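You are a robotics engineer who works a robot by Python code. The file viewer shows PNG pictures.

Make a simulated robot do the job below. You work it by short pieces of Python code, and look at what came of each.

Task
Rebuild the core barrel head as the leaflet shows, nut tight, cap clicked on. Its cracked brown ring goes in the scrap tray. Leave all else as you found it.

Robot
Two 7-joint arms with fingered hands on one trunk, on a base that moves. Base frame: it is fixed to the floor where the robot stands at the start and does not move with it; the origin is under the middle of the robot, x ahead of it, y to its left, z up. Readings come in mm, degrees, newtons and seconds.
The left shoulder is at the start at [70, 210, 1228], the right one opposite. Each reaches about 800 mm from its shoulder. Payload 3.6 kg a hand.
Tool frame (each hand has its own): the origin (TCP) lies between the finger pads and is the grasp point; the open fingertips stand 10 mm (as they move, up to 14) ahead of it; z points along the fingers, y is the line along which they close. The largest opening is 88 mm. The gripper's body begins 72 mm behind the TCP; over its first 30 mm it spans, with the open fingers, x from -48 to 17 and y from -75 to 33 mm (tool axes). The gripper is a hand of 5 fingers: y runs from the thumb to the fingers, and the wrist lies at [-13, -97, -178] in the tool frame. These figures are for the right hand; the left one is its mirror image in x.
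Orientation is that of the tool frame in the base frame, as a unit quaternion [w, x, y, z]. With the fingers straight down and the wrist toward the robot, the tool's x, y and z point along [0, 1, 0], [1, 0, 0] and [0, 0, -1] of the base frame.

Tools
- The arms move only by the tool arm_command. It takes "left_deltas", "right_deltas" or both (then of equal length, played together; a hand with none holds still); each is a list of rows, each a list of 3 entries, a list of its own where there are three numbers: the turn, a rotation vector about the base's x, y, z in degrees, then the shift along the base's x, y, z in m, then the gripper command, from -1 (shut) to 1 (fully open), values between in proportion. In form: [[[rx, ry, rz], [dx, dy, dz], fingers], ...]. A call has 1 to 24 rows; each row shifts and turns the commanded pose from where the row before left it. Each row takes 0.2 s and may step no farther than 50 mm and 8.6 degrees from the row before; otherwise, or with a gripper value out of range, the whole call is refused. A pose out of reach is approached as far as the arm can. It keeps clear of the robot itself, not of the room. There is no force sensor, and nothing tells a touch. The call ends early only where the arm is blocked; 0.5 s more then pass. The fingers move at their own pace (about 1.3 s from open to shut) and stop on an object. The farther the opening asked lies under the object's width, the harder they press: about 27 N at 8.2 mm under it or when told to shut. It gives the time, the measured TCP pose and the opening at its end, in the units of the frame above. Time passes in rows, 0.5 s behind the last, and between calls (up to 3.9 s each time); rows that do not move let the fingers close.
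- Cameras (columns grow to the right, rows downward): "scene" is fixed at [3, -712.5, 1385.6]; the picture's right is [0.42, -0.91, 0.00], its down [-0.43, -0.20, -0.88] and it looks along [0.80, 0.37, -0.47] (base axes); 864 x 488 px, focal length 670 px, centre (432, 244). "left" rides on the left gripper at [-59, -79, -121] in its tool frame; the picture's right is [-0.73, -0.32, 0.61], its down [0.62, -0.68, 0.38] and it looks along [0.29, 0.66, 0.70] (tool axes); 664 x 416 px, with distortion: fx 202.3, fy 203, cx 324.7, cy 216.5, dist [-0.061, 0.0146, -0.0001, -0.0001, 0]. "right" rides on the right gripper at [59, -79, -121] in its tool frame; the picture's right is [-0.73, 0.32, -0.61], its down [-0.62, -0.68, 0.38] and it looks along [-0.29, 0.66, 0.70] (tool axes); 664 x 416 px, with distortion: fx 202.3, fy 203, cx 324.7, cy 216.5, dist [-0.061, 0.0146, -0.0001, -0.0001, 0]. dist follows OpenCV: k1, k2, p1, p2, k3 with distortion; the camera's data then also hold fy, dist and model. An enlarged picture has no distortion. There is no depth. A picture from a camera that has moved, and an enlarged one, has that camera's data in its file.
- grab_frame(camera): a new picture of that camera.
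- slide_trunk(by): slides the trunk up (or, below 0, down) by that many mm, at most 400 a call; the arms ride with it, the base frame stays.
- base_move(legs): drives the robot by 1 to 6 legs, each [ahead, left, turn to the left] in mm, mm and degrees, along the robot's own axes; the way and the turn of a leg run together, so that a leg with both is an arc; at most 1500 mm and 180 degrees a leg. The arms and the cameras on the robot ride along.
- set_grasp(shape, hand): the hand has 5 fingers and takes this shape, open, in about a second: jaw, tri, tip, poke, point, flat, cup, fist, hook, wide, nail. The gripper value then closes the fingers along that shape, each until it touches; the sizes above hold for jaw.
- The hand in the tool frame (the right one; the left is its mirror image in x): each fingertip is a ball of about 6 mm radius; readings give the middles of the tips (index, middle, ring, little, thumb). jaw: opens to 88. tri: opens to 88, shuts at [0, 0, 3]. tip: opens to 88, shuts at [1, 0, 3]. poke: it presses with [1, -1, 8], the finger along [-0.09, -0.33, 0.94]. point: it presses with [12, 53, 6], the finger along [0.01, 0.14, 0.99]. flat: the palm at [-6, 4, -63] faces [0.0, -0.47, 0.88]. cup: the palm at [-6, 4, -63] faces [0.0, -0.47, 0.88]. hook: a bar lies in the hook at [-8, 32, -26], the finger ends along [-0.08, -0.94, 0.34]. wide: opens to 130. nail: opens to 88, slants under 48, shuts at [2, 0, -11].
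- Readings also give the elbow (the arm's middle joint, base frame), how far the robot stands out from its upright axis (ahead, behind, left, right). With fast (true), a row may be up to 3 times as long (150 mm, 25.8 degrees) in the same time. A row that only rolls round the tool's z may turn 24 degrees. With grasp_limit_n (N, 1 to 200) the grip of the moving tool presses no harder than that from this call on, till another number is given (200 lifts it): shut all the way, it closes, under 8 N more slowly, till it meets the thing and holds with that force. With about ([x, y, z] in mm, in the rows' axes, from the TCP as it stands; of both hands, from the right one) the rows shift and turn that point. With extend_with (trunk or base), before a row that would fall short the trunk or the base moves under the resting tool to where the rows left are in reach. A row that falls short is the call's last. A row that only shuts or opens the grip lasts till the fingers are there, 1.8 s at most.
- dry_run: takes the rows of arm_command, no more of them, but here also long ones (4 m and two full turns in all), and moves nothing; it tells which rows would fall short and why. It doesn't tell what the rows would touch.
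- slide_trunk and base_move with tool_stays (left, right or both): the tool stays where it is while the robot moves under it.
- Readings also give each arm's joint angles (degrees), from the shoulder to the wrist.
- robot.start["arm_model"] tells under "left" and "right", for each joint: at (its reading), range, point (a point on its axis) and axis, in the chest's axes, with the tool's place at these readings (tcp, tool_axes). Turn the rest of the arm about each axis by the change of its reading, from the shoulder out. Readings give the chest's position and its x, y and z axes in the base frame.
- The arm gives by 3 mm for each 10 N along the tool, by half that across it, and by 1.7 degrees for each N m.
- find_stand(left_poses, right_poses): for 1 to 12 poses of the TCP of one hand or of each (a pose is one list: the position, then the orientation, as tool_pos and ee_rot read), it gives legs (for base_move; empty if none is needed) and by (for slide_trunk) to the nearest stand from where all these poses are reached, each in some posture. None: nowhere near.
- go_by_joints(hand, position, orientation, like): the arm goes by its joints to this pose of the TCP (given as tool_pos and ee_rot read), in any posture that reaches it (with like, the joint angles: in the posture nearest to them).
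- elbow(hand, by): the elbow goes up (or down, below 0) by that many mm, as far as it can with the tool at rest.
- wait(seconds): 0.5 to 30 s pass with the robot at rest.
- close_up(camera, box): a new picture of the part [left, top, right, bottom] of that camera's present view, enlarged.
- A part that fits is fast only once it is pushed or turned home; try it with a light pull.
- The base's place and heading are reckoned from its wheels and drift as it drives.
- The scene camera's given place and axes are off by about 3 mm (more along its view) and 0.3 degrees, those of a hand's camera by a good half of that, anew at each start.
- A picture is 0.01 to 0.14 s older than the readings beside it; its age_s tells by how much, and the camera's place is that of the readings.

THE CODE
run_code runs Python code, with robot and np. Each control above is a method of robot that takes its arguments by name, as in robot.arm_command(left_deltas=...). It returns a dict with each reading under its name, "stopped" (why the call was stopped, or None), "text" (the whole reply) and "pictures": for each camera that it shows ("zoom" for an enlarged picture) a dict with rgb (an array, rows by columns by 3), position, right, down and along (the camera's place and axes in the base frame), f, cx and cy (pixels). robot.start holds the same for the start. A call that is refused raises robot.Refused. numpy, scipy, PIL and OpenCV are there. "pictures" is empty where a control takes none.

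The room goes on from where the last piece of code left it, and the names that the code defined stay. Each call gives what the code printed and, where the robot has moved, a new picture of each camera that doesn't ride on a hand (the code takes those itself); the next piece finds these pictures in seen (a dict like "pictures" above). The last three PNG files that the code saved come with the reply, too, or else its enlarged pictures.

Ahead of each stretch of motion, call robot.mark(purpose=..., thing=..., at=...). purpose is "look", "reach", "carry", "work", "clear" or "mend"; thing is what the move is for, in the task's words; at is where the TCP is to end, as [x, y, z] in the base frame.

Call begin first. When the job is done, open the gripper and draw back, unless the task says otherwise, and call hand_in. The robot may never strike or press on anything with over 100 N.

Request:
begin()

```text
The code runs in /workdir/runs/start0.
time_s: 0.0
left_tool_pos: [540.9, -58.0, 1094.9]
left_ee_rot: [-0.001, 0.707, 0.708, 0.0]
left_opening: 87.7
left_shape: jaw
left_fingertips: [[-5.4, 48.7, 2.4], [9.0, 49.7, 3.7], [23.0, 50.6, -0.8], [36.9, 47.3, -15.2], [0.0, -50.3, 1.2]]
left_joint angles: [102.8, 10.7, -96.7, 93.2, 65.2, -80.9, 86.0]
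left_elbow: [370.7, 238.4, 1291.8]
right_tool_pos: [345.7, -452.6, 1088.6]
right_ee_rot: [0.0, 0.707, 0.707, -0.001]
right_opening: 87.7
right_shape: jaw
right_fingertips: [[4.4, 48.5, 2.5], [-8.9, 50.7, 3.4], [-22.3, 49.4, 0.3], [-35.9, 47.7, -16.0], [0.1, -50.2, 1.2]]
right_joint angles: [9.9, 146.8, -48.7, 129.0, 7.5, 9.3, 116.2]
right_elbow: [45.6, -396.0, 1472.8]
trunk travel left (down, up): [-763.0, 177.0]
robot x, y, heading: [1.7, -1.0, 0.1]
stands out: [606.0, 267.0, 294.0, 514.0]
chest position: [2.2, -2.1, 1227.2]
chest axes: [[1.0, 0.0, -0.0022], [0.0, 1.0, 0.0014], [0.0022, -0.0014, 1.0]]
at 0 s; pictures: scene
```

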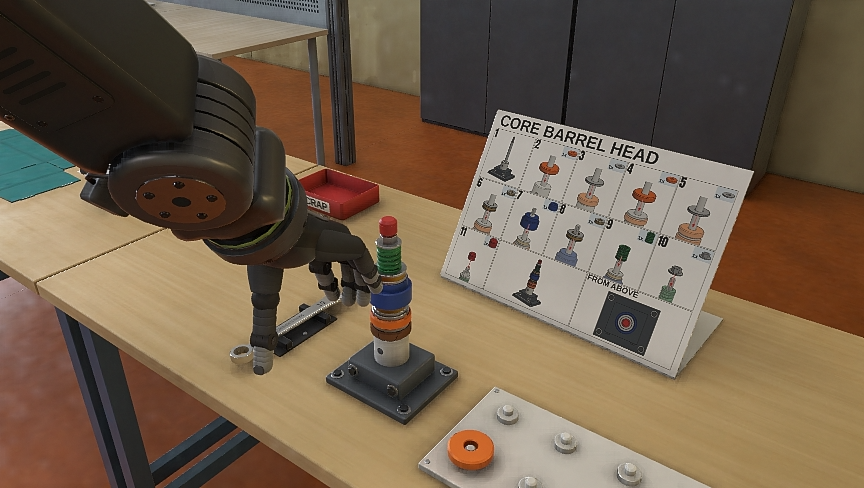

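```python
from PIL import Image
import cv2, json
print(robot.start.keys())
print({k:v for k,v in robot.start['pictures']['scene'].items() if k!='rgb'})
print(robot.start['arm_model'])
def save(p,name):
    Image.fromarray(p['rgb']).save(name)
def cu(cam,box,name):
    r=robot.close_up(camera=cam,box=box)
    p=list(r['pictures'].values())[0]
    save(p,name); return p
def gf(cam,name):
    r=robot.grab_frame(camera=cam)
    p=r['pictures'][cam]
    save(p,name); return p
z1=cu('scene',[430,100,770,390],'z1.png')
L0=gf('left','l0.png'); R0=gf('right','r0.png')
print({k:v for k,v in L0.items() if k!='rgb'})
print(z1['rgb'].shape)
```

```text
dict_keys(['stopped', 'text', 'time_s', 'left_tool_pos', 'left_ee_rot', 'left_opening', 'left_shape', 'left_fingertips', 'left_joint angles', 'left_elbow', 'right_tool_pos', 'right_ee_rot', 'right_opening', 'right_shape', 'right_fingertips', 'right_joint angles', 'right_elbow', 'trunk travel left (down, up)', 'robot x, y, heading', 'stands out', 'chest position', 'chest axes', 'pictures', 'arm_model'])
{'position': array([   3. , -712.5, 1385.6]), 'right': array([ 0.4174, -0.9087,  0.    ]), 'down': array([-0.4299, -0.1975, -0.881 ]), 'along': array([ 0.8006,  0.3678, -0.4731]), 'f': 670.4, 'cx': 432.0, 'cy': 244.0, 'age_s': 0.043}
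{'left': {'at': [102.79, 10.69, -96.66, 93.24, 65.24, -80.91, 86.02], 'range': [[-66.0, 170.0], [-23.0, 147.0], [-147.0, 147.0], [2.0, 144.0], [-164.0, 164.0], [-81.0, 81.0], [-172.0, 172.0]], 'point': [[67.3, 144.1, 0.1], [67.3, 212.1, 0.0], [155.5, 229.2, 20.2], [367.1, 240.7, 65.2], [409.4, 152.7, 63.8], [439.3, -42.4, 47.4], [472.5, -42.4, 3.6]], 'axis': [[0.0, -1.0, 0.0014], [-0.2235, 0.0014, 0.9747], [-0.9578, -0.1859, -0.2194], [0.201, 0.1126, -0.9731], [-0.1511, 0.985, 0.0828], [-0.7947, -0.0713, -0.6029], [-0.6044, 0.0007, 0.7967]], 'slides': [False, False, False, False, False, False, False], 'tcp': [536.8, -55.2, -130.1], 'tool_axes': [[-0.0011, 1.0, -0.0016], [1.0, 0.0011, 0.0033], [0.0033, -0.0016, -1.0]]}, 'right': {'at': [9.92, 146.83, -48.72, 128.96, 7.45, 9.25, 116.17], 'range': [[-66.0, 170.0], [-23.0, 147.0], [-147.0, 147.0], [2.0, 144.0], [-164.0, 164.0], [-81.0, 81.0], [-172.0, 172.0]], 'point': [[67.3, -140.6, 0.5], [67.3, -208.5, 0.6], [53.9, -258.8, 76.5], [43.5, -394.3, 245.3], [114.3, -431.8, 189.4], [243.5, -460.8, 42.2], [276.7, -460.9, -1.7]], 'axis': [[0.0, -1.0, 0.0014], [-0.9847, -0.0002, -0.1744], [-0.146, -0.5459, 0.825], [0.677, 0.553, 0.4857], [0.6527, -0.1461, -0.7434], [0.7154, 0.4419, 0.5413], [0.6041, -0.0018, -0.7969]], 'slides': [False, False, False, False, False, False, False], 'tcp': [340.9, -448.6, -135.4], 'tool_axes': [[0.0003, 1.0, -0.0021], [1.0, -0.0003, 0.0029], [0.0029, -0.0021, -1.0]]}}
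{'position': array([ 462.5, -116.7, 1215.3]), 'right': array([-0.3219, -0.7255, -0.6083]), 'down': array([-0.6829,  0.623 , -0.3815]), 'along': array([ 0.6558,  0.2926, -0.696 ]), 'f': 202.3, 'cx': 324.7, 'cy': 216.5, 'fy': 203.0, 'dist': array([-0.061 ,  0.0146, -0.0001, -0.0001,  0.    ]), 'model': 'radial', 'age_s': 0.023}
(488, 864, 3)
at 0 s; pictures: z1.png, l0.png, r0.png
```

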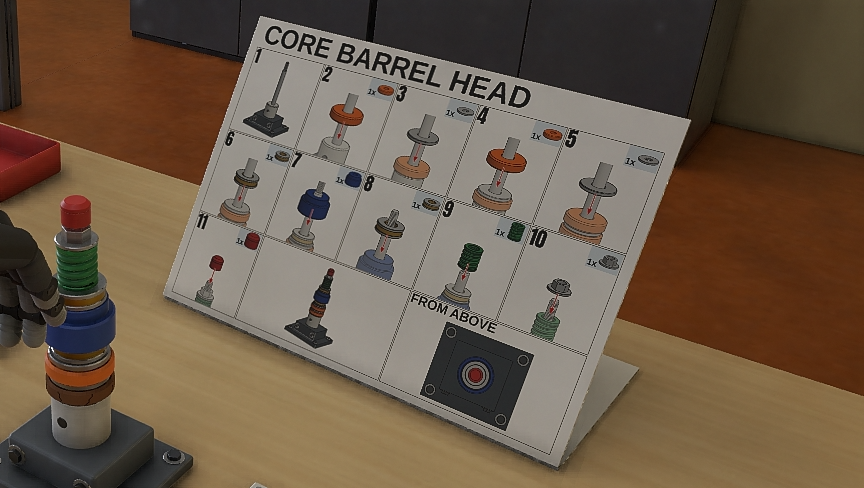

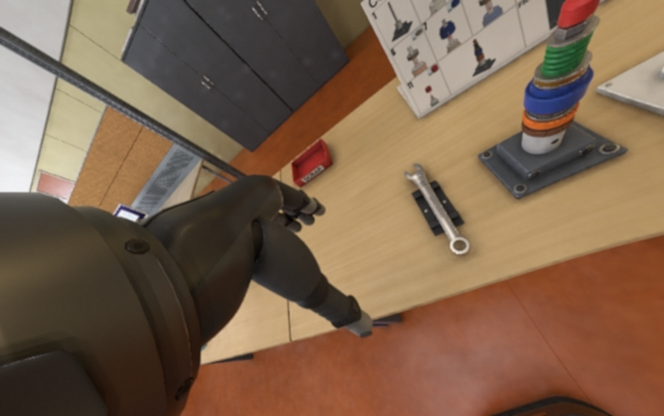

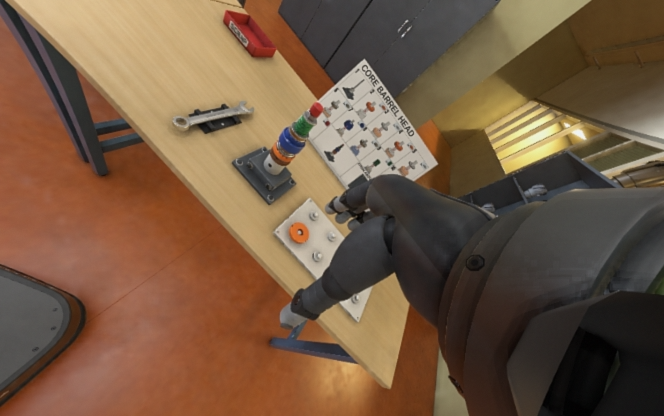

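```python
z2=cu('scene',[465,125,635,245],'z2.png')
z3=cu('scene',[590,160,745,275],'z3.png')
z4=cu('scene',[440,180,620,320],'z4.png')
```

```text
at 0 s; pictures: z2.png, z3.png, z4.png
```

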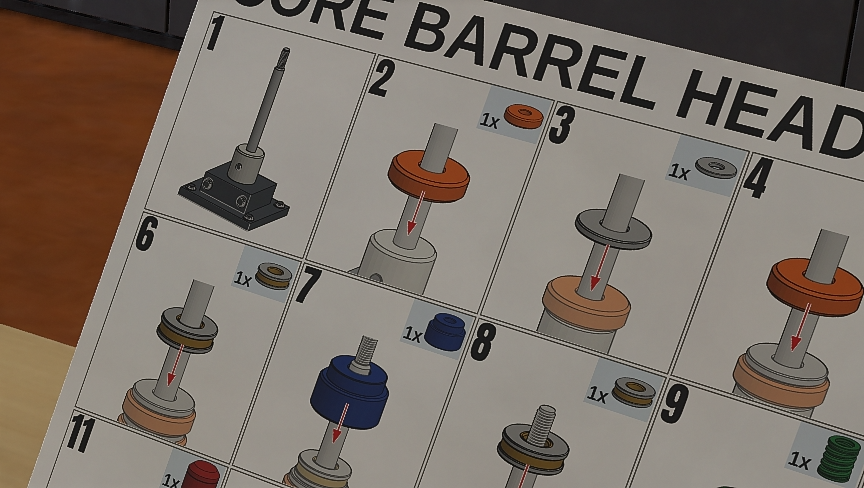

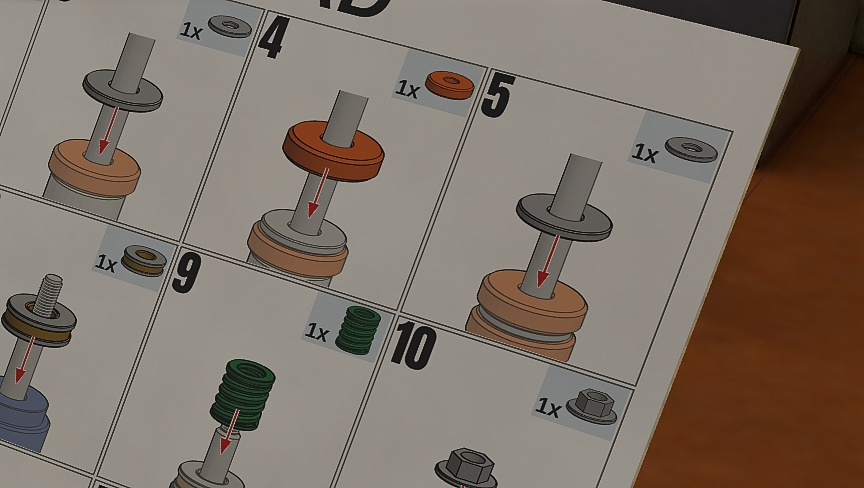

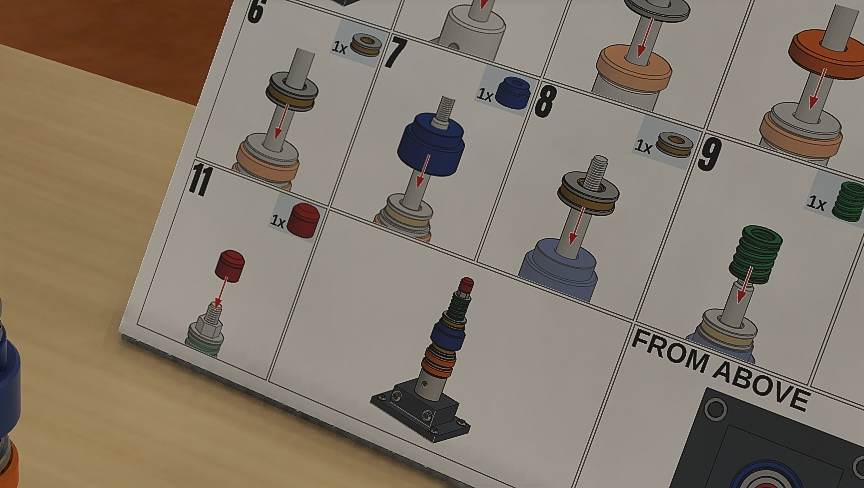

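```python
z5=cu('scene',[320,208,464,296],'z5.png')
z6=cu('scene',[320,280,464,368],'z6.png')
z7=cu('scene',[400,370,720,488],'z7.png')
```

```text
at 0 s; pictures: z5.png, z6.png, z7.png
```

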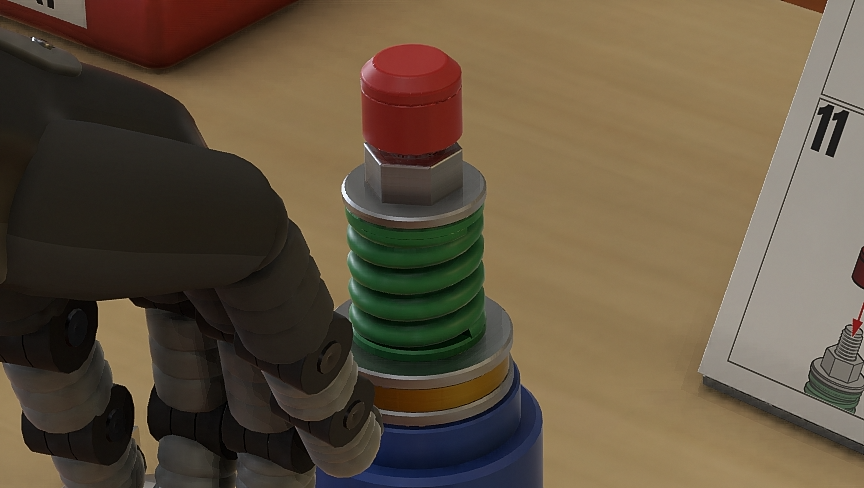

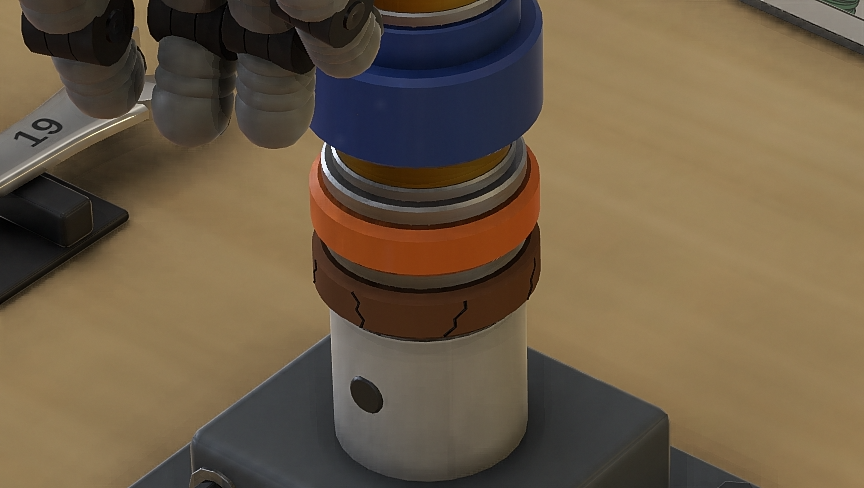

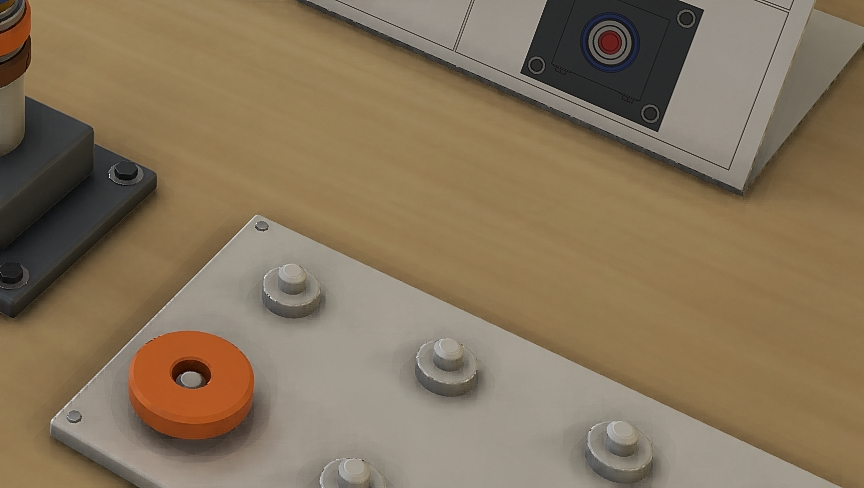

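```python
z8=cu('right',[260,180,400,330],'z8.png')
z9=cu('left',[385,150,495,265],'z9.png')
z10=cu('left',[470,0,640,200],'z10.png')
print({k:v for k,v in z9.items() if k!='rgb'}, z9['rgb'].shape)
```

```text
{'position': array([ 462.5, -116.7, 1215.3]), 'right': array([-0.3219, -0.7255, -0.6083]), 'down': array([-0.6829,  0.623 , -0.3815]), 'along': array([ 0.6558,  0.2926, -0.696 ]), 'f': 701.8, 'cx': -82.0, 'cy': 240.0, 'age_s': 0.023} (415, 664, 3)
at 0 s; pictures: z8.png, z9.png, z10.png
```

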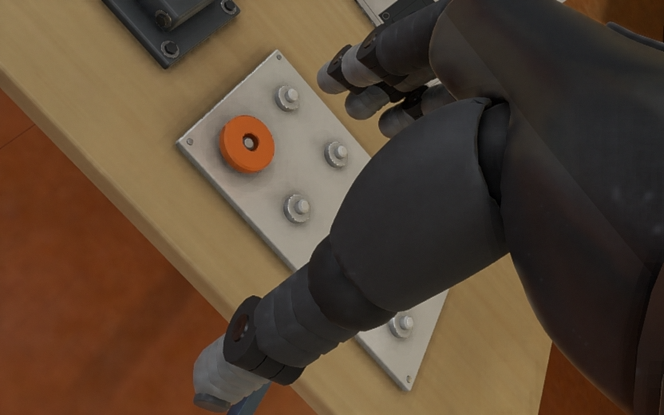

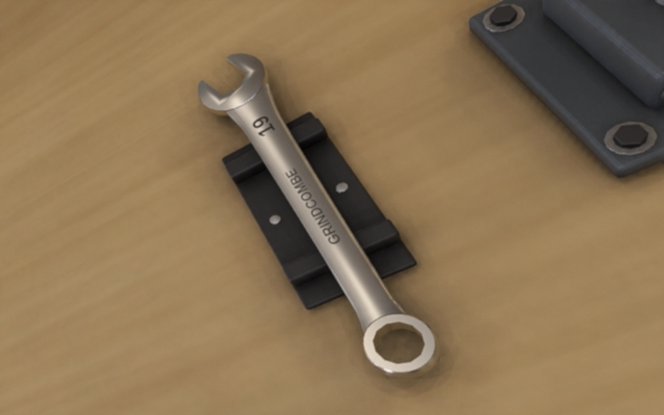

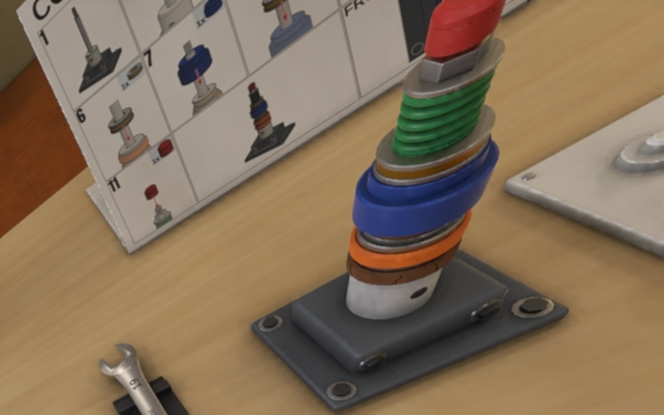

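```python
from scipy.spatial.transform import Rotation as Rot
from scipy.optimize import least_squares
np.set_printoptions(precision=2,suppress=True,linewidth=160)
def ray(p,u,v):
    if 'dist' in p and p.get('dist') is not None:
        K=np.array([[p['f'],0,p['cx']],[0,p['fy'],p['cy']],[0,0,1]])
        x,y=cv2.undistortPointsIter(np.array([[[u,v]]],float),K,np.array(p['dist']),None,None,(3,100,1e-9))[0,0]
    else:
        x=(u-p['cx'])/p['f']; y=(v-p['cy'])/p['f']
    d=np.array(p['along'])+x*np.array(p['right'])+y*np.array(p['down'])
    return np.array(p['position'],float), d/np.linalg.norm(d)
def proj(p,X):
    X=np.atleast_2d(X).astype(float)-np.array(p['position'])
    c=np.stack([X@p['right'],X@p['down'],X@p['along']],1)
    x=c[:,0]/c[:,2]; y=c[:,1]/c[:,2]
    if 'dist' in p and p.get('dist') is not None:
        k1,k2,p1,p2,k3=p['dist']; r2=x*x+y*y; s=1+k1*r2+k2*r2*r2+k3*r2**3
        xd=x*s+2*p1*x*y+p2*(r2+2*x*x); yd=y*s+p1*(r2+2*y*y)+2*p2*x*y
        return np.stack([xd*p['f']+p['cx'],yd*p['fy']+p['cy']],1)
    return np.stack([x*p['f']+p['cx'],y*p['f']+p['cy']],1)
def tri(*obs):
    A=np.zeros((3,3));b=np.zeros(3);rs=[]
    for p,u,v in obs:
        o,d=ray(p,u,v);M=np.eye(3)-np.outer(d,d);A+=M;b+=M@o;rs.append((o,M))
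    X=np.linalg.solve(A,b)
    return X,[round(float(np.linalg.norm(M@(X-o))),2) for o,M in rs]
def onz(p,u,v,z):
    o,d=ray(p,u,v); return o+d*(z-o[2])/d[2]
S0=robot.start['pictures']['scene']
a1=cu('scene',[315,335,475,430],'a1.png')
a2=cu('right',[225,140,305,210],'a2.png')
a3=cu('left',[470,105,635,205],'a3.png')
```

```text
at 0 s; pictures: a1.png, a2.png, a3.png
```

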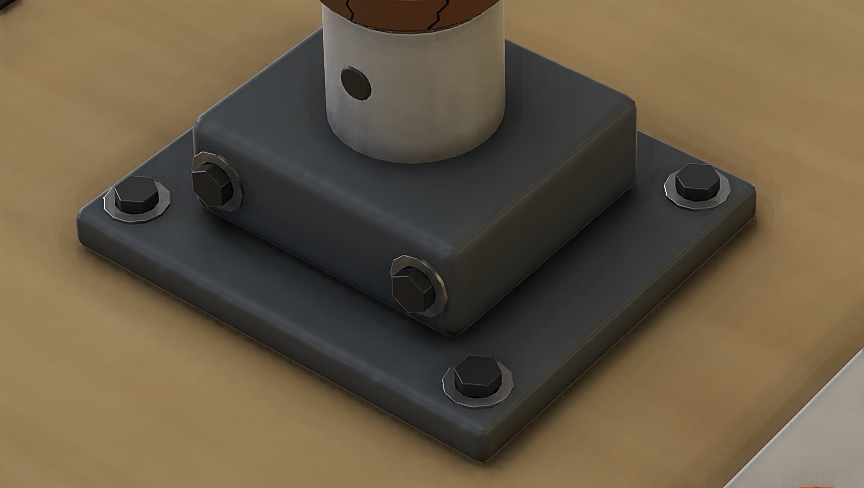

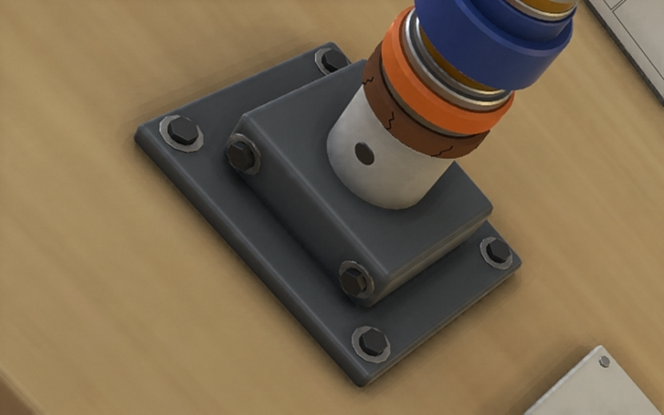

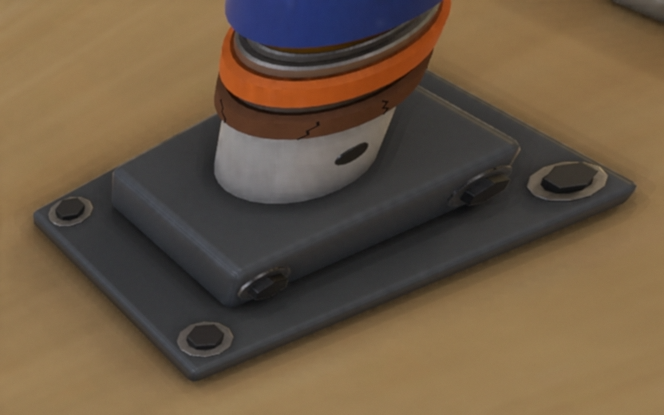

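```python
FL=tri((a1,135,189),(a2,183,128),(a3,204,335));print(FL)
FR=tri((a1,478,370),(a2,374,341),(a3,571,176));print(FR)
BR=tri((a1,697,177),(a2,500,249));print(BR)
BL=tri((a2,334,58),(a3,69,206));print(BL)
print(tri((a1,356,83),(a2,365,153),(a3,351,153)))
b1=cu('scene',[340,210,440,290],'b1.png')
b2=cu('right',[275,95,335,160],'b2.png')
b3=cu('left',[515,0,615,110],'b3.png')
```

```text
(array([ 606.06, -296.24,  799.99]), [2.65, 4.14, 1.77])
(array([ 582.05, -409.02,  799.66]), [1.63, 3.67, 2.28])
(array([ 666.66, -430.06,  806.82]), [1.41, 1.41])
(array([ 700.35, -317.1 ,  796.26]), [1.39, 1.39])
(array([ 617.23, -357.98,  847.02]), [2.03, 3.65, 1.93])
at 0 s; pictures: b1.png, b2.png, b3.png
```

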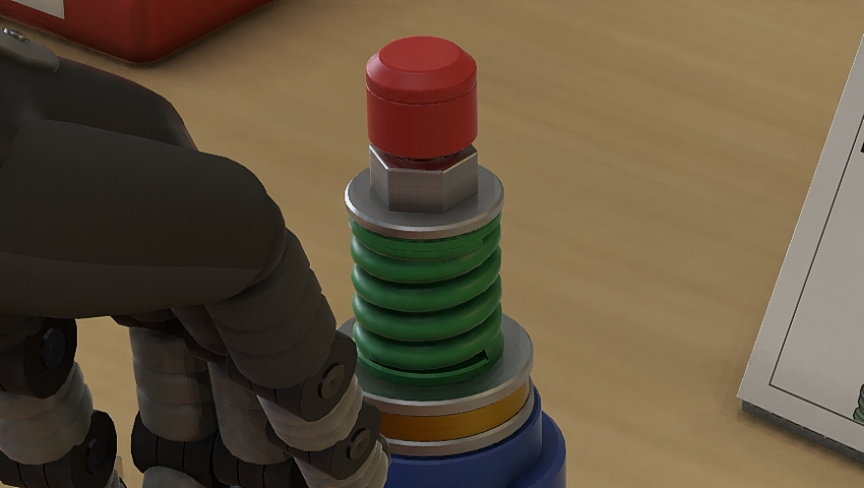

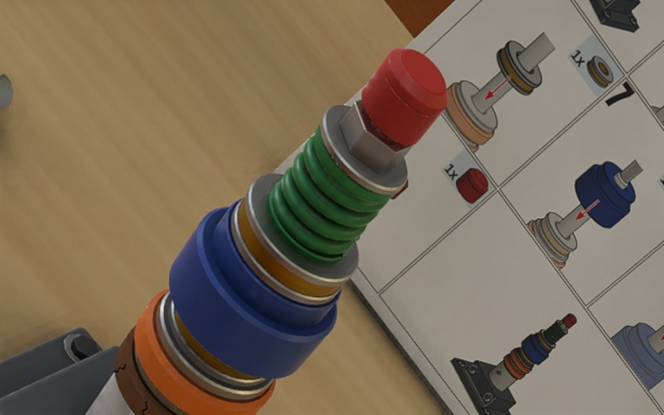

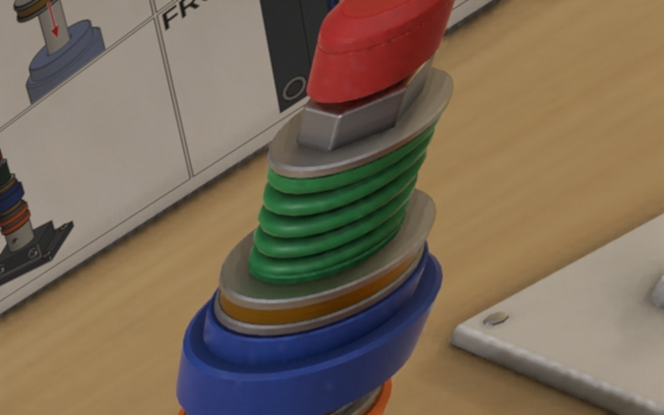

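```python
c1=cu('scene',[410,380,590,488],'c1.png')
c2=cu('right',[268,192,348,270],'c2.png')
c3=cu('left',[584,40,664,120],'c3.png')
```

```text
at 0 s; pictures: c1.png, c2.png, c3.png
```

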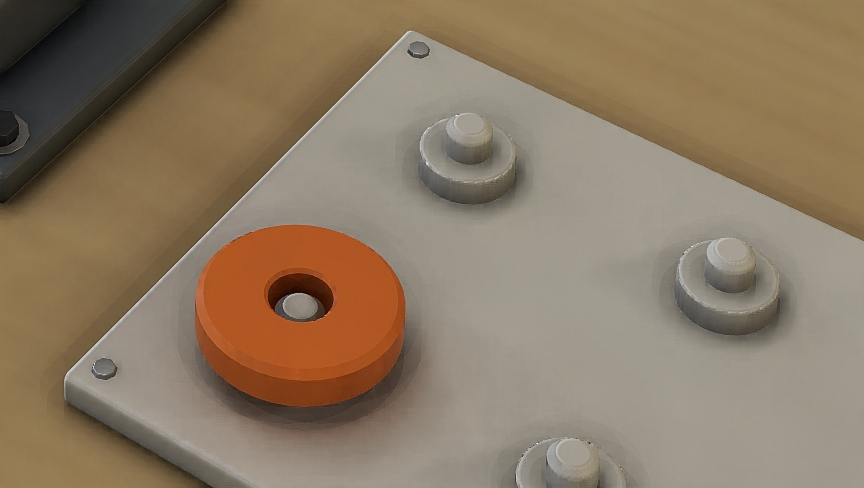

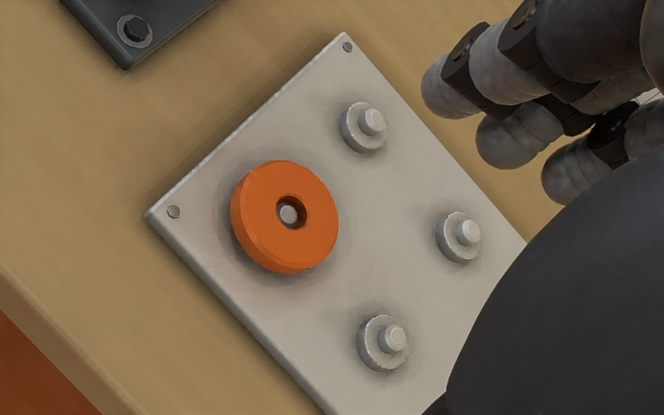

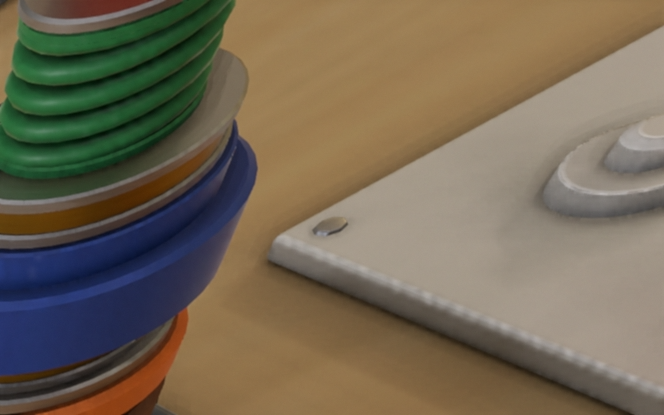

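```python
d1=cu('scene',[215,285,365,375],'d1.png')
d2=cu('right',[165,90,260,145],'d2.png')
d3=cu('right',[210,0,290,65],'d3.png')
```

```text
at 0 s; pictures: d1.png, d2.png, d3.png
```

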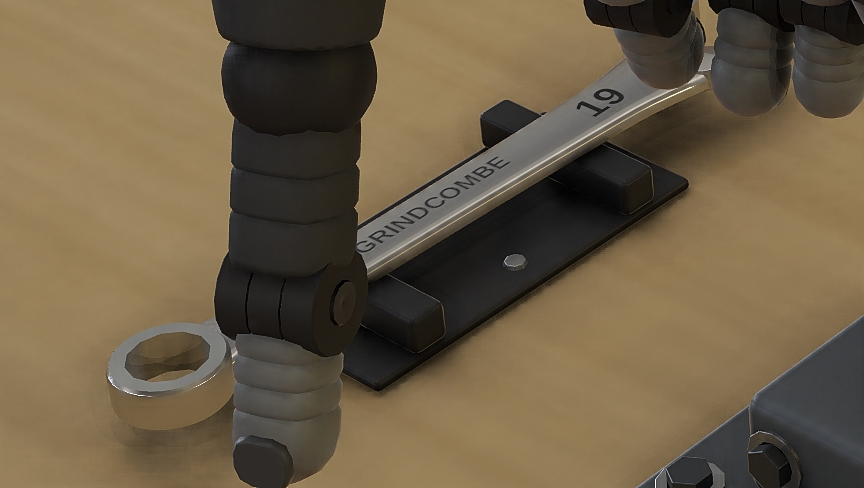

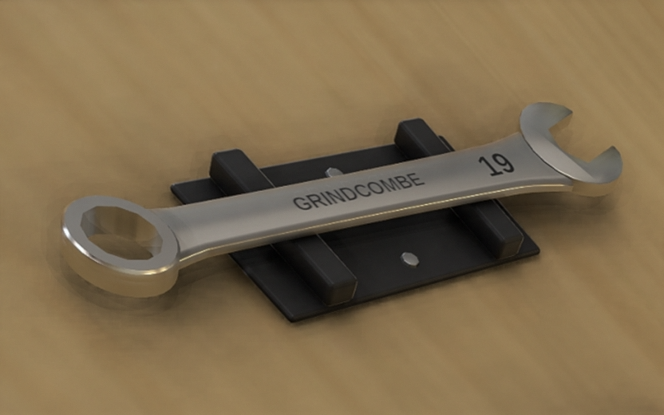

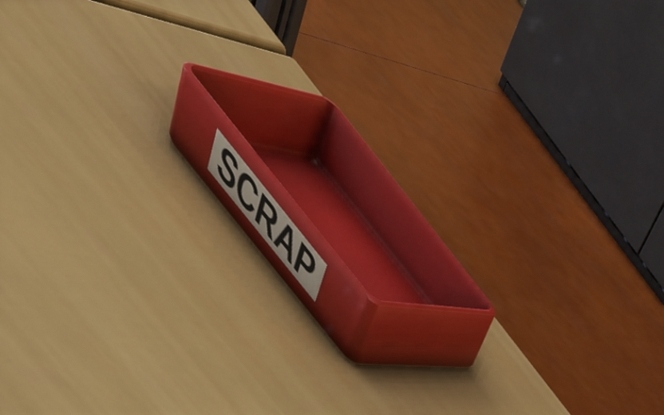

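```python
e1=cu('right',[300,55,445,195],'e1.png')
e2=cu('left',[360,0,560,125],'e2.png')
e3=cu('right',[320,270,400,330],'e3.png')
```

```text
at 0 s; pictures: e1.png, e2.png, e3.png
```

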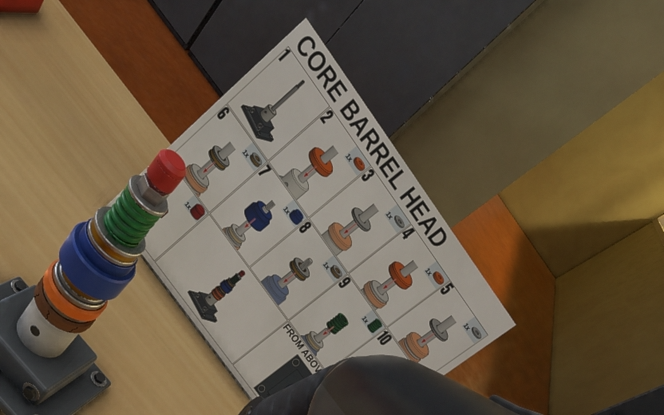

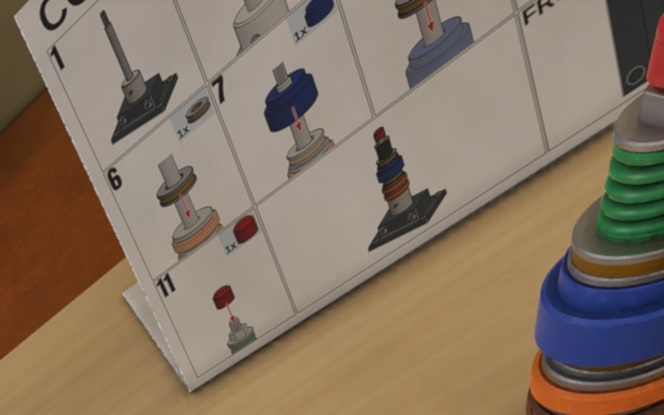

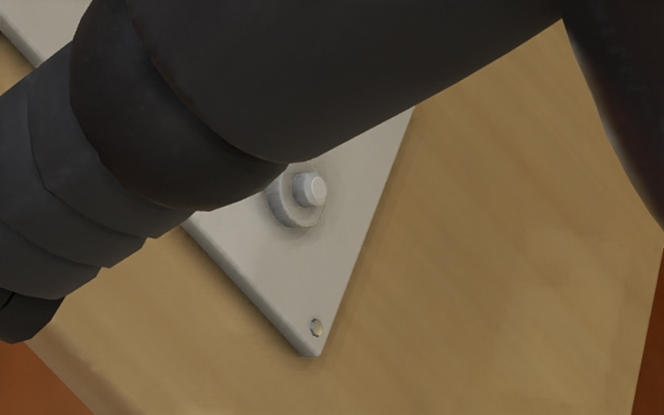

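```python
def q2R(q): return Rot.from_quat([q[1],q[2],q[3],q[0]]).as_matrix()
def R2q(R):
    q=Rot.from_matrix(R).as_quat(); return [float(q[3]),float(q[0]),float(q[1]),float(q[2])]
CAL={'scene':np.zeros(6),'left':np.zeros(6),'right':np.zeros(6)}
def fix(p,cam=None,c=None):
    cam=cam or p['cam']
    if c is None: c=CAL[cam]
    R=np.stack([p['right'],p['down'],p['along']],1).astype(float)
    U,_,Vt=np.linalg.svd(R);R=U@Vt
    R2=R@Rot.from_rotvec(np.radians(c[3:])).as_matrix()
    q=dict(p);q['position']=np.array(p['position'])+R@c[:3];q['right'],q['down'],q['along']=R2.T
    return q
for p in [S0,z1,z2,z3,z4,z5,z6,z7,a1,b1,c1,d1]: p['cam']='scene'
for p in [L0,z9,z10,a3,b3,c3,e2]: p['cam']='left'
for p in [R0,z8,a2,b2,c2,d2,d3,e1,e3]: p['cam']='right'
OBS={
'FL':[(a1,135,189),(a2,183,128),(a3,204,335)],
'FR':[(a1,478,370),(a2,374,341),(a3,571,176)],
'BR':[(a1,697,177),(a2,500,249)],
'BL':[(a2,334,58),(a3,69,206)],
'dot':[(a1,356,83),(a2,365,153),(a3,351,153)],
'sFL':[(c1,418,48),(c2,347,47),(c3,331,226)],
'sNL':[(c1,104,367),(c2,173,212)],
'pF1':[(c1,468,123),(c2,375,120)],
'pF2':[(c1,730,249),(c2,471,230)],
'pN2':[(c1,572,450),(c2,395,337)],
'pN1':[(c1,299,304),(c2,288,213)],
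'rs':[(d1,514,261),(d2,409,259),(z9,342,187)],
'ringc':[(d1,168,357),(d2,121,232),(z9,400,343)],
'lTL':[(z1,260,15),(e1,307,18)],
'lTR':[(z1,691,120),(e1,515,325)],
'g1':[(z4,331,208),(e2,256,205)],
'g2':[(z4,268,381),(e2,297,313)],
'g3':[(z4,633,320),(e2,517,14)],
'g4':[(z2,146,211),(e2,104,170),(e1,225,104)],
'cap':[(b1,421,54),(b2,418,78)],
}
st=robot.start
Rr=q2R(st['right_ee_rot']);Pr=np.array(st['right_tool_pos'])
tipsR=np.array(st['right_fingertips'])@Rr.T+Pr
print(proj(z6,tipsR),proj(d1,tipsR),proj(c2,tipsR),z6['f'],c2['f'])
def BA(OBS,samez=[],known=[],verbose=True):
    names=list(OBS);X0=np.array([tri(*OBS[n])[0] for n in names])
    cams=['scene','left','right']
    sig={'scene':np.array([3,3,4.5,.3,.3,.3])/1.4,'left':np.array([1.7,1.7,2.5,.2,.2,.2])/1.2,'right':np.array([1.7,1.7,2.5,.2,.2,.2])/1.2}
    def res(x):
        C={c:x[6*i:6*i+6] for i,c in enumerate(cams)};X=x[18:].reshape(-1,3);r=[]
        for c in cams: r+=list(C[c]/sig[c])
        for n,P in zip(names,X):
            for p,u,v in OBS[n]:
                q=fix(p,c=C[p['cam']]);s=max(1.2,0.25*p['f']/np.linalg.norm(P-p['position']))
                r+=list((proj(q,P)[0]-[u,v])/s)
        for g in samez:
            z=np.array([X[names.index(n),2] for n in g]);r+=list((z-z.mean())/0.15)
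        for P,p,u,v,s in known:
            r+=list((proj(fix(p,c=C[p['cam']]),P)[0]-[u,v])/s)
        return np.array(r)
    s=least_squares(res,np.r_[np.zeros(18),X0.ravel()],loss='soft_l1')
    C={c:s.x[6*i:6*i+6] for i,c in enumerate(cams)};X=dict(zip(names,s.x[18:].reshape(-1,3)))
    if verbose:
        print(C,s.cost)
        for n in names: print(n,X[n],[np.round(proj(fix(p,c=C[p['cam']]),X[n])[0]-[u,v],1).tolist() for p,u,v in OBS[n]])
    return C,X
SZ=[['FL','FR','BR','BL'],['sFL','sNL'],['pF1','pF2','pN2','pN1']]
C,PT=BA(OBS,SZ)
```

```text
[[ 136.15   93.64]
 [ 221.58  111.74]
 [ 295.44  119.12]
 [ 367.85   50.31]
 [-247.65  475.92]] [[695.85  64.43]
 [779.39  82.12]
 [851.6   89.34]
 [922.4   22.06]
 [320.58 438.21]] [[454.21 101.38]
 [508.28 142.23]
 [570.34 187.03]
 [689.38 209.34]
 [223.73 701.05]] 3717.6 1071.9
{'scene': array([ 1.7 ,  2.4 ,  4.07,  0.02,  0.07, -0.17]), 'left': array([-0.35, -0.4 , -0.07, -0.03,  0.12, -0.25]), 'right': array([-0.29, -0.02, -7.09, -0.18, -0.07,  0.11])} 17.491747618781716
FL [ 607.09 -296.95  797.97] [[0.2, -0.1], [-0.1, -0.2], [0.2, 0.3]]
FR [ 583.   -410.49  797.95] [[-0.2, 0.0], [-0.4, -0.2], [0.1, -1.1]]
BR [ 674.37 -429.67  797.97] [[0.3, -0.4], [-1.3, 0.5]]
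BL [ 698.77 -316.21  797.99] [[0.8, 0.6], [-0.4, 1.4]]
dot [ 618.48 -358.96  845.03] [[0.5, -0.9], [-1.4, 0.9], [0.0, 0.2]]
sFL [ 668.72 -504.78  792.19] [[0.3, -0.2], [-0.6, -0.3], [0.2, 0.1]]
sNL [ 518.52 -473.52  792.2 ] [[0.1, 0.0], [-0.2, -0.1]]
pF1 [ 626.79 -533.59  808.32] [[0.1, 0.5], [0.0, -0.9]]
pF2 [ 610.31 -611.33  808.3 ] [[-0.2, -0.2], [0.4, 0.4]]
pN2 [ 527.99 -594.    808.31] [[-0.2, 0.4], [0.7, -0.6]]
pN1 [ 544.97 -516.29  808.3 ] [[0.3, -0.6], [-1.3, 0.9]]
rs [ 675.14 -197.8   787.41] [[0.2, 0.2], [-0.0, -0.5], [0.2, 0.1]]
ringc [ 579.87 -158.07  807.58] [[-1.2, -0.2], [0.4, 1.0], [-0.4, -0.8]]
lTL [1055.57 -353.7  1047.91] [[0.1, 0.3], [0.1, -0.2]]
lTR [ 947.7  -755.86 1044.39] [[-0.0, -0.5], [-0.4, 0.6]]
g1 [ 936.7  -411.31  868.56] [[-0.0, 0.1], [-0.1, -0.1]]
g2 [ 894.38 -398.97  793.67] [[0.1, -0.1], [0.1, 0.2]]
g3 [ 893.28 -564.27  868.66] [[-0.2, 0.6], [-0.5, -0.8]]
g4 [ 999.91 -346.45  944.51] [[-0.1, -0.4], [0.3, 0.9], [2.0, 0.4]]
cap [ 642.49 -363.54 1026.55] [[-0.1, 2.4], [1.4, -2.6]]
at 0 s; pictures: none, as the robot has not moved
```

```python
CAL.update(C)
AX=np.array([641.2,-363.4])
def latoff(p,u,v,ax=None):
    ax=AX if ax is None else ax
    o,d=ray(fix(p),u,v);n=np.array([-d[1],d[0]]);n/=np.linalg.norm(n)
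    t=((ax-o[:2])@d[:2])/(d[:2]@d[:2])
    return round(float((o[:2]-ax)@n),2), round(float(o[2]+t*d[2]),1)
def frontz(p,u,v,r,ax=None,back=False):
    ax=AX if ax is None else ax
    o,d=ray(fix(p),u,v);a=d[:2]@d[:2];b=2*(o[:2]-ax)@d[:2];c=(o[:2]-ax)@(o[:2]-ax)-r*r
    t=(-b+(1 if back else -1)*np.sqrt(b*b-4*a*c))/(2*a);return round(float(o[2]+t*d[2]),1)
for n,p,l,r in [('cap',z5,(361,105),(462,105)),('flange',z5,(342,190),(487,190)),('spring',z5,(348,270),(485,270)),('bearU',z5,None,(513,335)),('bluetop',z5,None,(521,400)),('blue',z6,None,(543,60)),('orange',z6,(309,195),(540,195)),('washer',z6,(320,165),(530,165)),('brown',z6,(312,260),(541,260)),('collar',z6,(333,400),(527,400))]:
    print(n,latoff(p,*l) if l else None,latoff(p,*r))
f1=cu('scene',[360,300,424,345],'f1.png')
im=Image.fromarray(f1['rgb'][:,230:640]).resize((1230,1464),Image.LANCZOS);im.save('f1.png');print(f1['f'])
```

```text
cap (10.35, 1017.2) (-11.59, 1016.4)
flange (15.23, 996.5) (-16.66, 995.4)
spring (14.63, 976.2) (-15.84, 975.1)
bearU None (-21.84, 958.3)
bluetop None (-23.41, 941.2)
blue None (-28.24, 925.3)
orange (26.78, 890.4) (-27.12, 888.0)
washer (23.9, 898.5) (-24.89, 896.4)
brown (26.82, 872.0) (-27.15, 869.4)
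collar (23.44, 830.7) (-23.3, 828.3)
7269.9
at 0 s; pictures: f1.png
```

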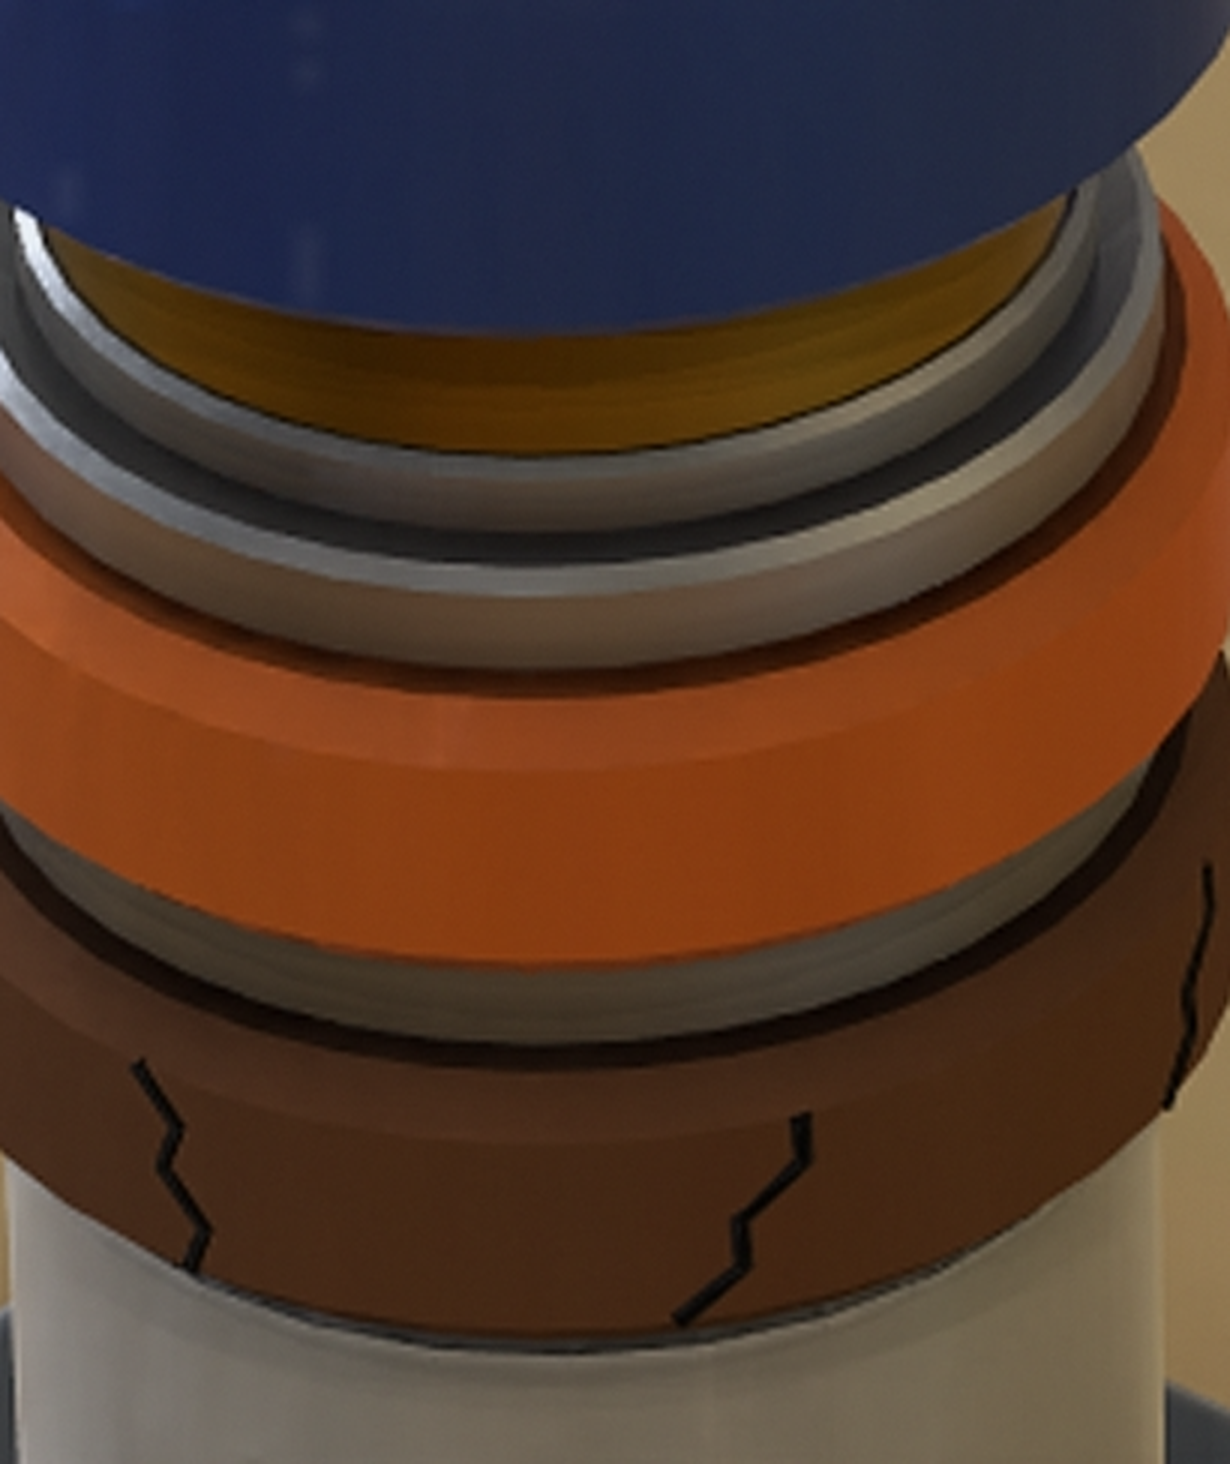

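```python
g=lambda x,y:(230+x/3,y/3)
for n,y,r in [('blue bot',335,27.5),('bear lower race top',460,20.5),('race chamf',478,21.2),('race bot',530,21.2),('washer top',567,23.4),('w chamf',596,24.3),('w bot',668,24.3),('or top',697,25),('or chamf',771,27),('or botchamf',967,27),('w2 bot',1043,24.3),('br top',1070,25),('br chamf',1143,27),('br botchamf',1335,27)]:
    print(n,frontz(f1,*g(560,y),r))
for n,u,v,r in [('cap top',412,76,7),('cap chamf',412,96,11),('cap bot',412,156,11),('nut top',412,168,9.5),('nut hex bot',412,205,9.5),('flange top',414,219,15.5),('flange bot',414,229,16),('spring bot',416,362,15),('bear top',417,377,20.5),('bear bot',418,427,21.2),('blue top',418,432,22.5),('blue step',418,468,23)]:
    print(n,frontz(z5,u,v,r))
for n,u,v,r in [('blue shoulder',425,73,26.5),('blue sh ch',425,87,28),('blue bot',425,166,28),('collar bot',430,481,23.4)]:
    print(n,frontz(z6,u,v,r))
print('peg N last',onz(fix(e3),316,188,808.3),'screw',onz(fix(e3),316,327,792.2))
print('pF3',onz(fix(z7),621,430,808.3))
ax=PT['pN1'][:2]
print('orange',latoff(c1,195,315,ax),latoff(c1,406,315,ax),'hole',latoff(c1,264,294,ax),latoff(c1,335,294,ax),latoff(c1,269,298,ax),latoff(c1,331,298,ax))
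print([frontz(c1,300,v,r,ax) for v,r in [(369,25),(381,27),(406,27)]])
ax=PT['pF2'][:2]
print('peg',latoff(c1,706,265,ax),latoff(c1,756,265,ax),latoff(c1,676,285,ax),latoff(c1,780,285,ax),[frontz(c1,727,v,r,ax) for v,r in [(293,6),(316,12.5),(334,12.5)]])
print('table',[onz(fix(a1),485,462,z) for z in (782,784,786)])
print(tri((fix(a1),485,462),(fix(a2),362,388)),tri((fix(d1),378,391),(fix(d2),292,323)))
```

```text
Traceback (most recent call last):
  File "code12", line 4, in <module>
    print(n,frontz(f1,*g(560,y),r))
            ~~~~~~^^^^^^^^^^^^^^^^
  File "code11", line 11, in frontz
    o,d=ray(fix(p),u,v);a=d[:2]@d[:2];b=2*(o[:2]-ax)@d[:2];c=(o[:2]-ax)@(o[:2]-ax)-r*r
            ~~~^^^
  File "code10", line 7, in fix
    cam=cam or p['cam']
               ~^^^^^^^
KeyError: 'cam'
at 0 s; pictures: none, as the robot has not moved
```

```python
def cu(cam,box,name=None):
    r=robot.close_up(camera=cam,box=[int(round(b)) for b in box])
    p=list(r['pictures'].values())[0];p['cam']=cam
    if name: save(p,name)
    return p
def gf(cam,name=None):
    r=robot.grab_frame(camera=cam)
    p=r['pictures'][cam];p['cam']=cam
    if name: save(p,name)
    return p
f1['cam']='scene'
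g=lambda x,y:(230+x/3,y/3)
for n,y,r in [('blue bot',335,27.5),('bear lower race top',460,20.5),('race chamf',478,21.2),('race bot',530,21.2),('washer top',567,23.4),('w chamf',596,24.3),('w bot',668,24.3),('or top',697,25),('or chamf',771,27),('or botchamf',967,27),('w2 bot',1043,24.3),('br top',1070,25),('br chamf',1143,27),('br botchamf',1335,27)]:
    print(n,frontz(f1,*g(560,y),r))
for n,u,v,r in [('cap top',412,76,7),('cap chamf',412,96,11),('cap bot',412,156,11),('nut top',412,168,9.5),('nut hex bot',412,205,9.5),('flange top',414,219,15.5),('flange bot',414,229,16),('spring bot',416,362,15),('bear top',417,377,20.5),('bear bot',418,427,21.2),('blue top',418,432,22.5),('blue step',418,468,23)]:
    print(n,frontz(z5,u,v,r))
for n,u,v,r in [('blue shoulder',425,73,26.5),('blue sh ch',425,87,28),('blue bot',425,166,28),('collar bot',430,481,23.4)]:
    print(n,frontz(z6,u,v,r))
print('peg N last',onz(fix(e3),316,188,808.3),'screw',onz(fix(e3),316,327,792.2))
print('pF3',onz(fix(z7),621,430,808.3))
ax=PT['pN1'][:2]
print('orange',latoff(c1,195,315,ax),latoff(c1,406,315,ax),'hole',latoff(c1,264,294,ax),latoff(c1,335,294,ax),latoff(c1,269,298,ax),latoff(c1,331,298,ax))
print([frontz(c1,300,v,r,ax) for v,r in [(369,25),(381,27),(406,27)]])
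ax=PT['pF2'][:2]
print('peg',latoff(c1,706,265,ax),latoff(c1,756,265,ax),latoff(c1,676,285,ax),latoff(c1,780,285,ax),[frontz(c1,727,v,r,ax) for v,r in [(293,6),(316,12.5),(334,12.5)]])
print(tri((fix(a1),485,462),(fix(a2),362,388)),tri((fix(d1),378,391),(fix(d2),292,323)))
```

```text
blue bot 914.5
bear lower race top 904.0
race chamf 903.6
race bot 901.2
washer top 901.0
w chamf 900.3
w bot 896.9
or top 896.0
or chamf 893.9
or botchamf 884.7
w2 bot 879.2
br top 878.4
br chamf 876.3
br botchamf 867.1
cap top 1027.2
cap chamf 1024.4
cap bot 1009.9
nut top 1006.2
nut hex bot 997.1
flange top 996.9
flange bot 994.7
spring bot 960.6
bear top 960.0
bear bot 947.5
blue top 947.0
blue step 937.9
blue shoulder 939.0
blue sh ch 936.3
blue bot 915.4
collar bot 822.9
peg N last [ 495.16 -749.75  808.3 ] screw [ 454.44 -779.71  792.2 ]
pF3 [ 592.71 -688.97  808.3 ]
orange (26.62, 803.3) (-27.26, 807.9) hole (9.1, 810.9) (-8.97, 812.4) (7.79, 809.6) (-8.0, 811.0)
[811.3, 809.3, 800.7]
peg (5.51, 801.2) (-7.15, 804.5) (12.56, 792.5) (-13.89, 799.5) [798.6, 796.9, 790.6]
(array([ 569.22, -419.53,  783.81]), [0.53, 0.53]) (array([ 614.75, -195.77,  784.53]), [0.16, 0.16])
at 0 s; pictures: none, as the robot has not moved
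```

```python
t1=cu('left',[280,130,345,195],'t1.png')
t2=cu('scene',[280,155,400,230],'t2.png')
print('tray bottom',[onz(fix(d3),u,v,784) for u,v in [(170,138),(355,365),(473,367)]])
print('edge',[onz(fix(S0),u,v,784) for u,v in [(38,284),(200,383),(370,485)]],[onz(fix(R0),u,v,784) for u,v in [(200,208),(386,384)]])
print('right edge',[onz(fix(R0),u,v,784) for u,v in [(400,335),(408,305)]])
print('spanner',[onz(fix(z9),u,v,807.5) for u,v in [(400,343),(238,85),(203,82),(232,55)]],[onz(fix(z9),u,v,805) for u,v in [(293,205),(320,193),(345,292),(371,280),(250,140),(278,126)]])
AM=robot.start['arm_model']
def fk(hand,q,full=False):
    m=AM[hand];R=np.eye(3);t=np.zeros(3);J=[]
    for i in range(7):
        a=np.array(m['axis'][i]);a/=np.linalg.norm(a);p=np.array(m['point'][i])
        J.append((R@p+t,R@a))
        Ri=Rot.from_rotvec(a*np.radians(q[i]-m['at'][i])).as_matrix()
        t=t+R@(p-Ri@p);R=R@Ri
    P=R@np.array(m['tcp'])+t;T=R@np.array(m['tool_axes']).T
    return (P,T,J) if full else (P,T)
for h in ['left','right']:
    P,T,J=fk(h,AM[h]['at'],True)
    print(h,np.array(st['chest position'])+np.array(st['chest axes']).T@P, st[h+'_tool_pos'], [T.T@(j[0]-P) for j in J[4:]], T.T@J[6][1])
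```

```text
tray bottom [array([1060.96,  102.81,  784.  ]), array([1030.92,  -49.47,  784.  ]), array([1142.64,  -70.83,  784.  ])]
edge [array([606.85, 294.49, 784.  ]), array([ 522.73, -130.75,  784.  ]), array([ 466.35, -426.34,  784.  ])] [array([ 456.42, -312.29,  784.  ]), array([ 348.48, -934.64,  784.  ])]
right edge [array([ 489.22, -973.48,  784.  ]), array([  602.31, -1003.06,   784.  ])]
spanner [array([ 579.49, -157.96,  807.5 ]), array([ 765.94, -198.36,  807.5 ]), array([ 786.2 , -185.34,  807.5 ]), array([ 788.55, -209.93,  807.5 ])] [array([ 675.08, -169.56,  805.  ]), array([ 671.35, -184.28,  805.  ]), array([ 616.38, -156.54,  805.  ]), array([ 614.13, -169.88,  805.  ]), array([ 728.38, -179.33,  805.  ]), array([ 724.13, -196.23,  805.  ])]
left [ 538.71  -57.12 1095.84] [540.9, -58.0, 1094.9] [array([ 207.73, -126.53, -194.65]), array([  12.62,  -96.9 , -177.84]), array([  12.66,  -63.84, -133.93])] [ 0.  -0.6 -0.8]
right [ 342.8  -450.51 1090.42] [345.7, -452.6, 1088.6] [array([  16.05, -225.66, -325.49]), array([ -12.6 ,  -96.88, -177.86]), array([ -12.6 ,  -63.81, -133.86])] [0.  0.6 0.8]
at 0 s; pictures: t1.png, t2.png
```

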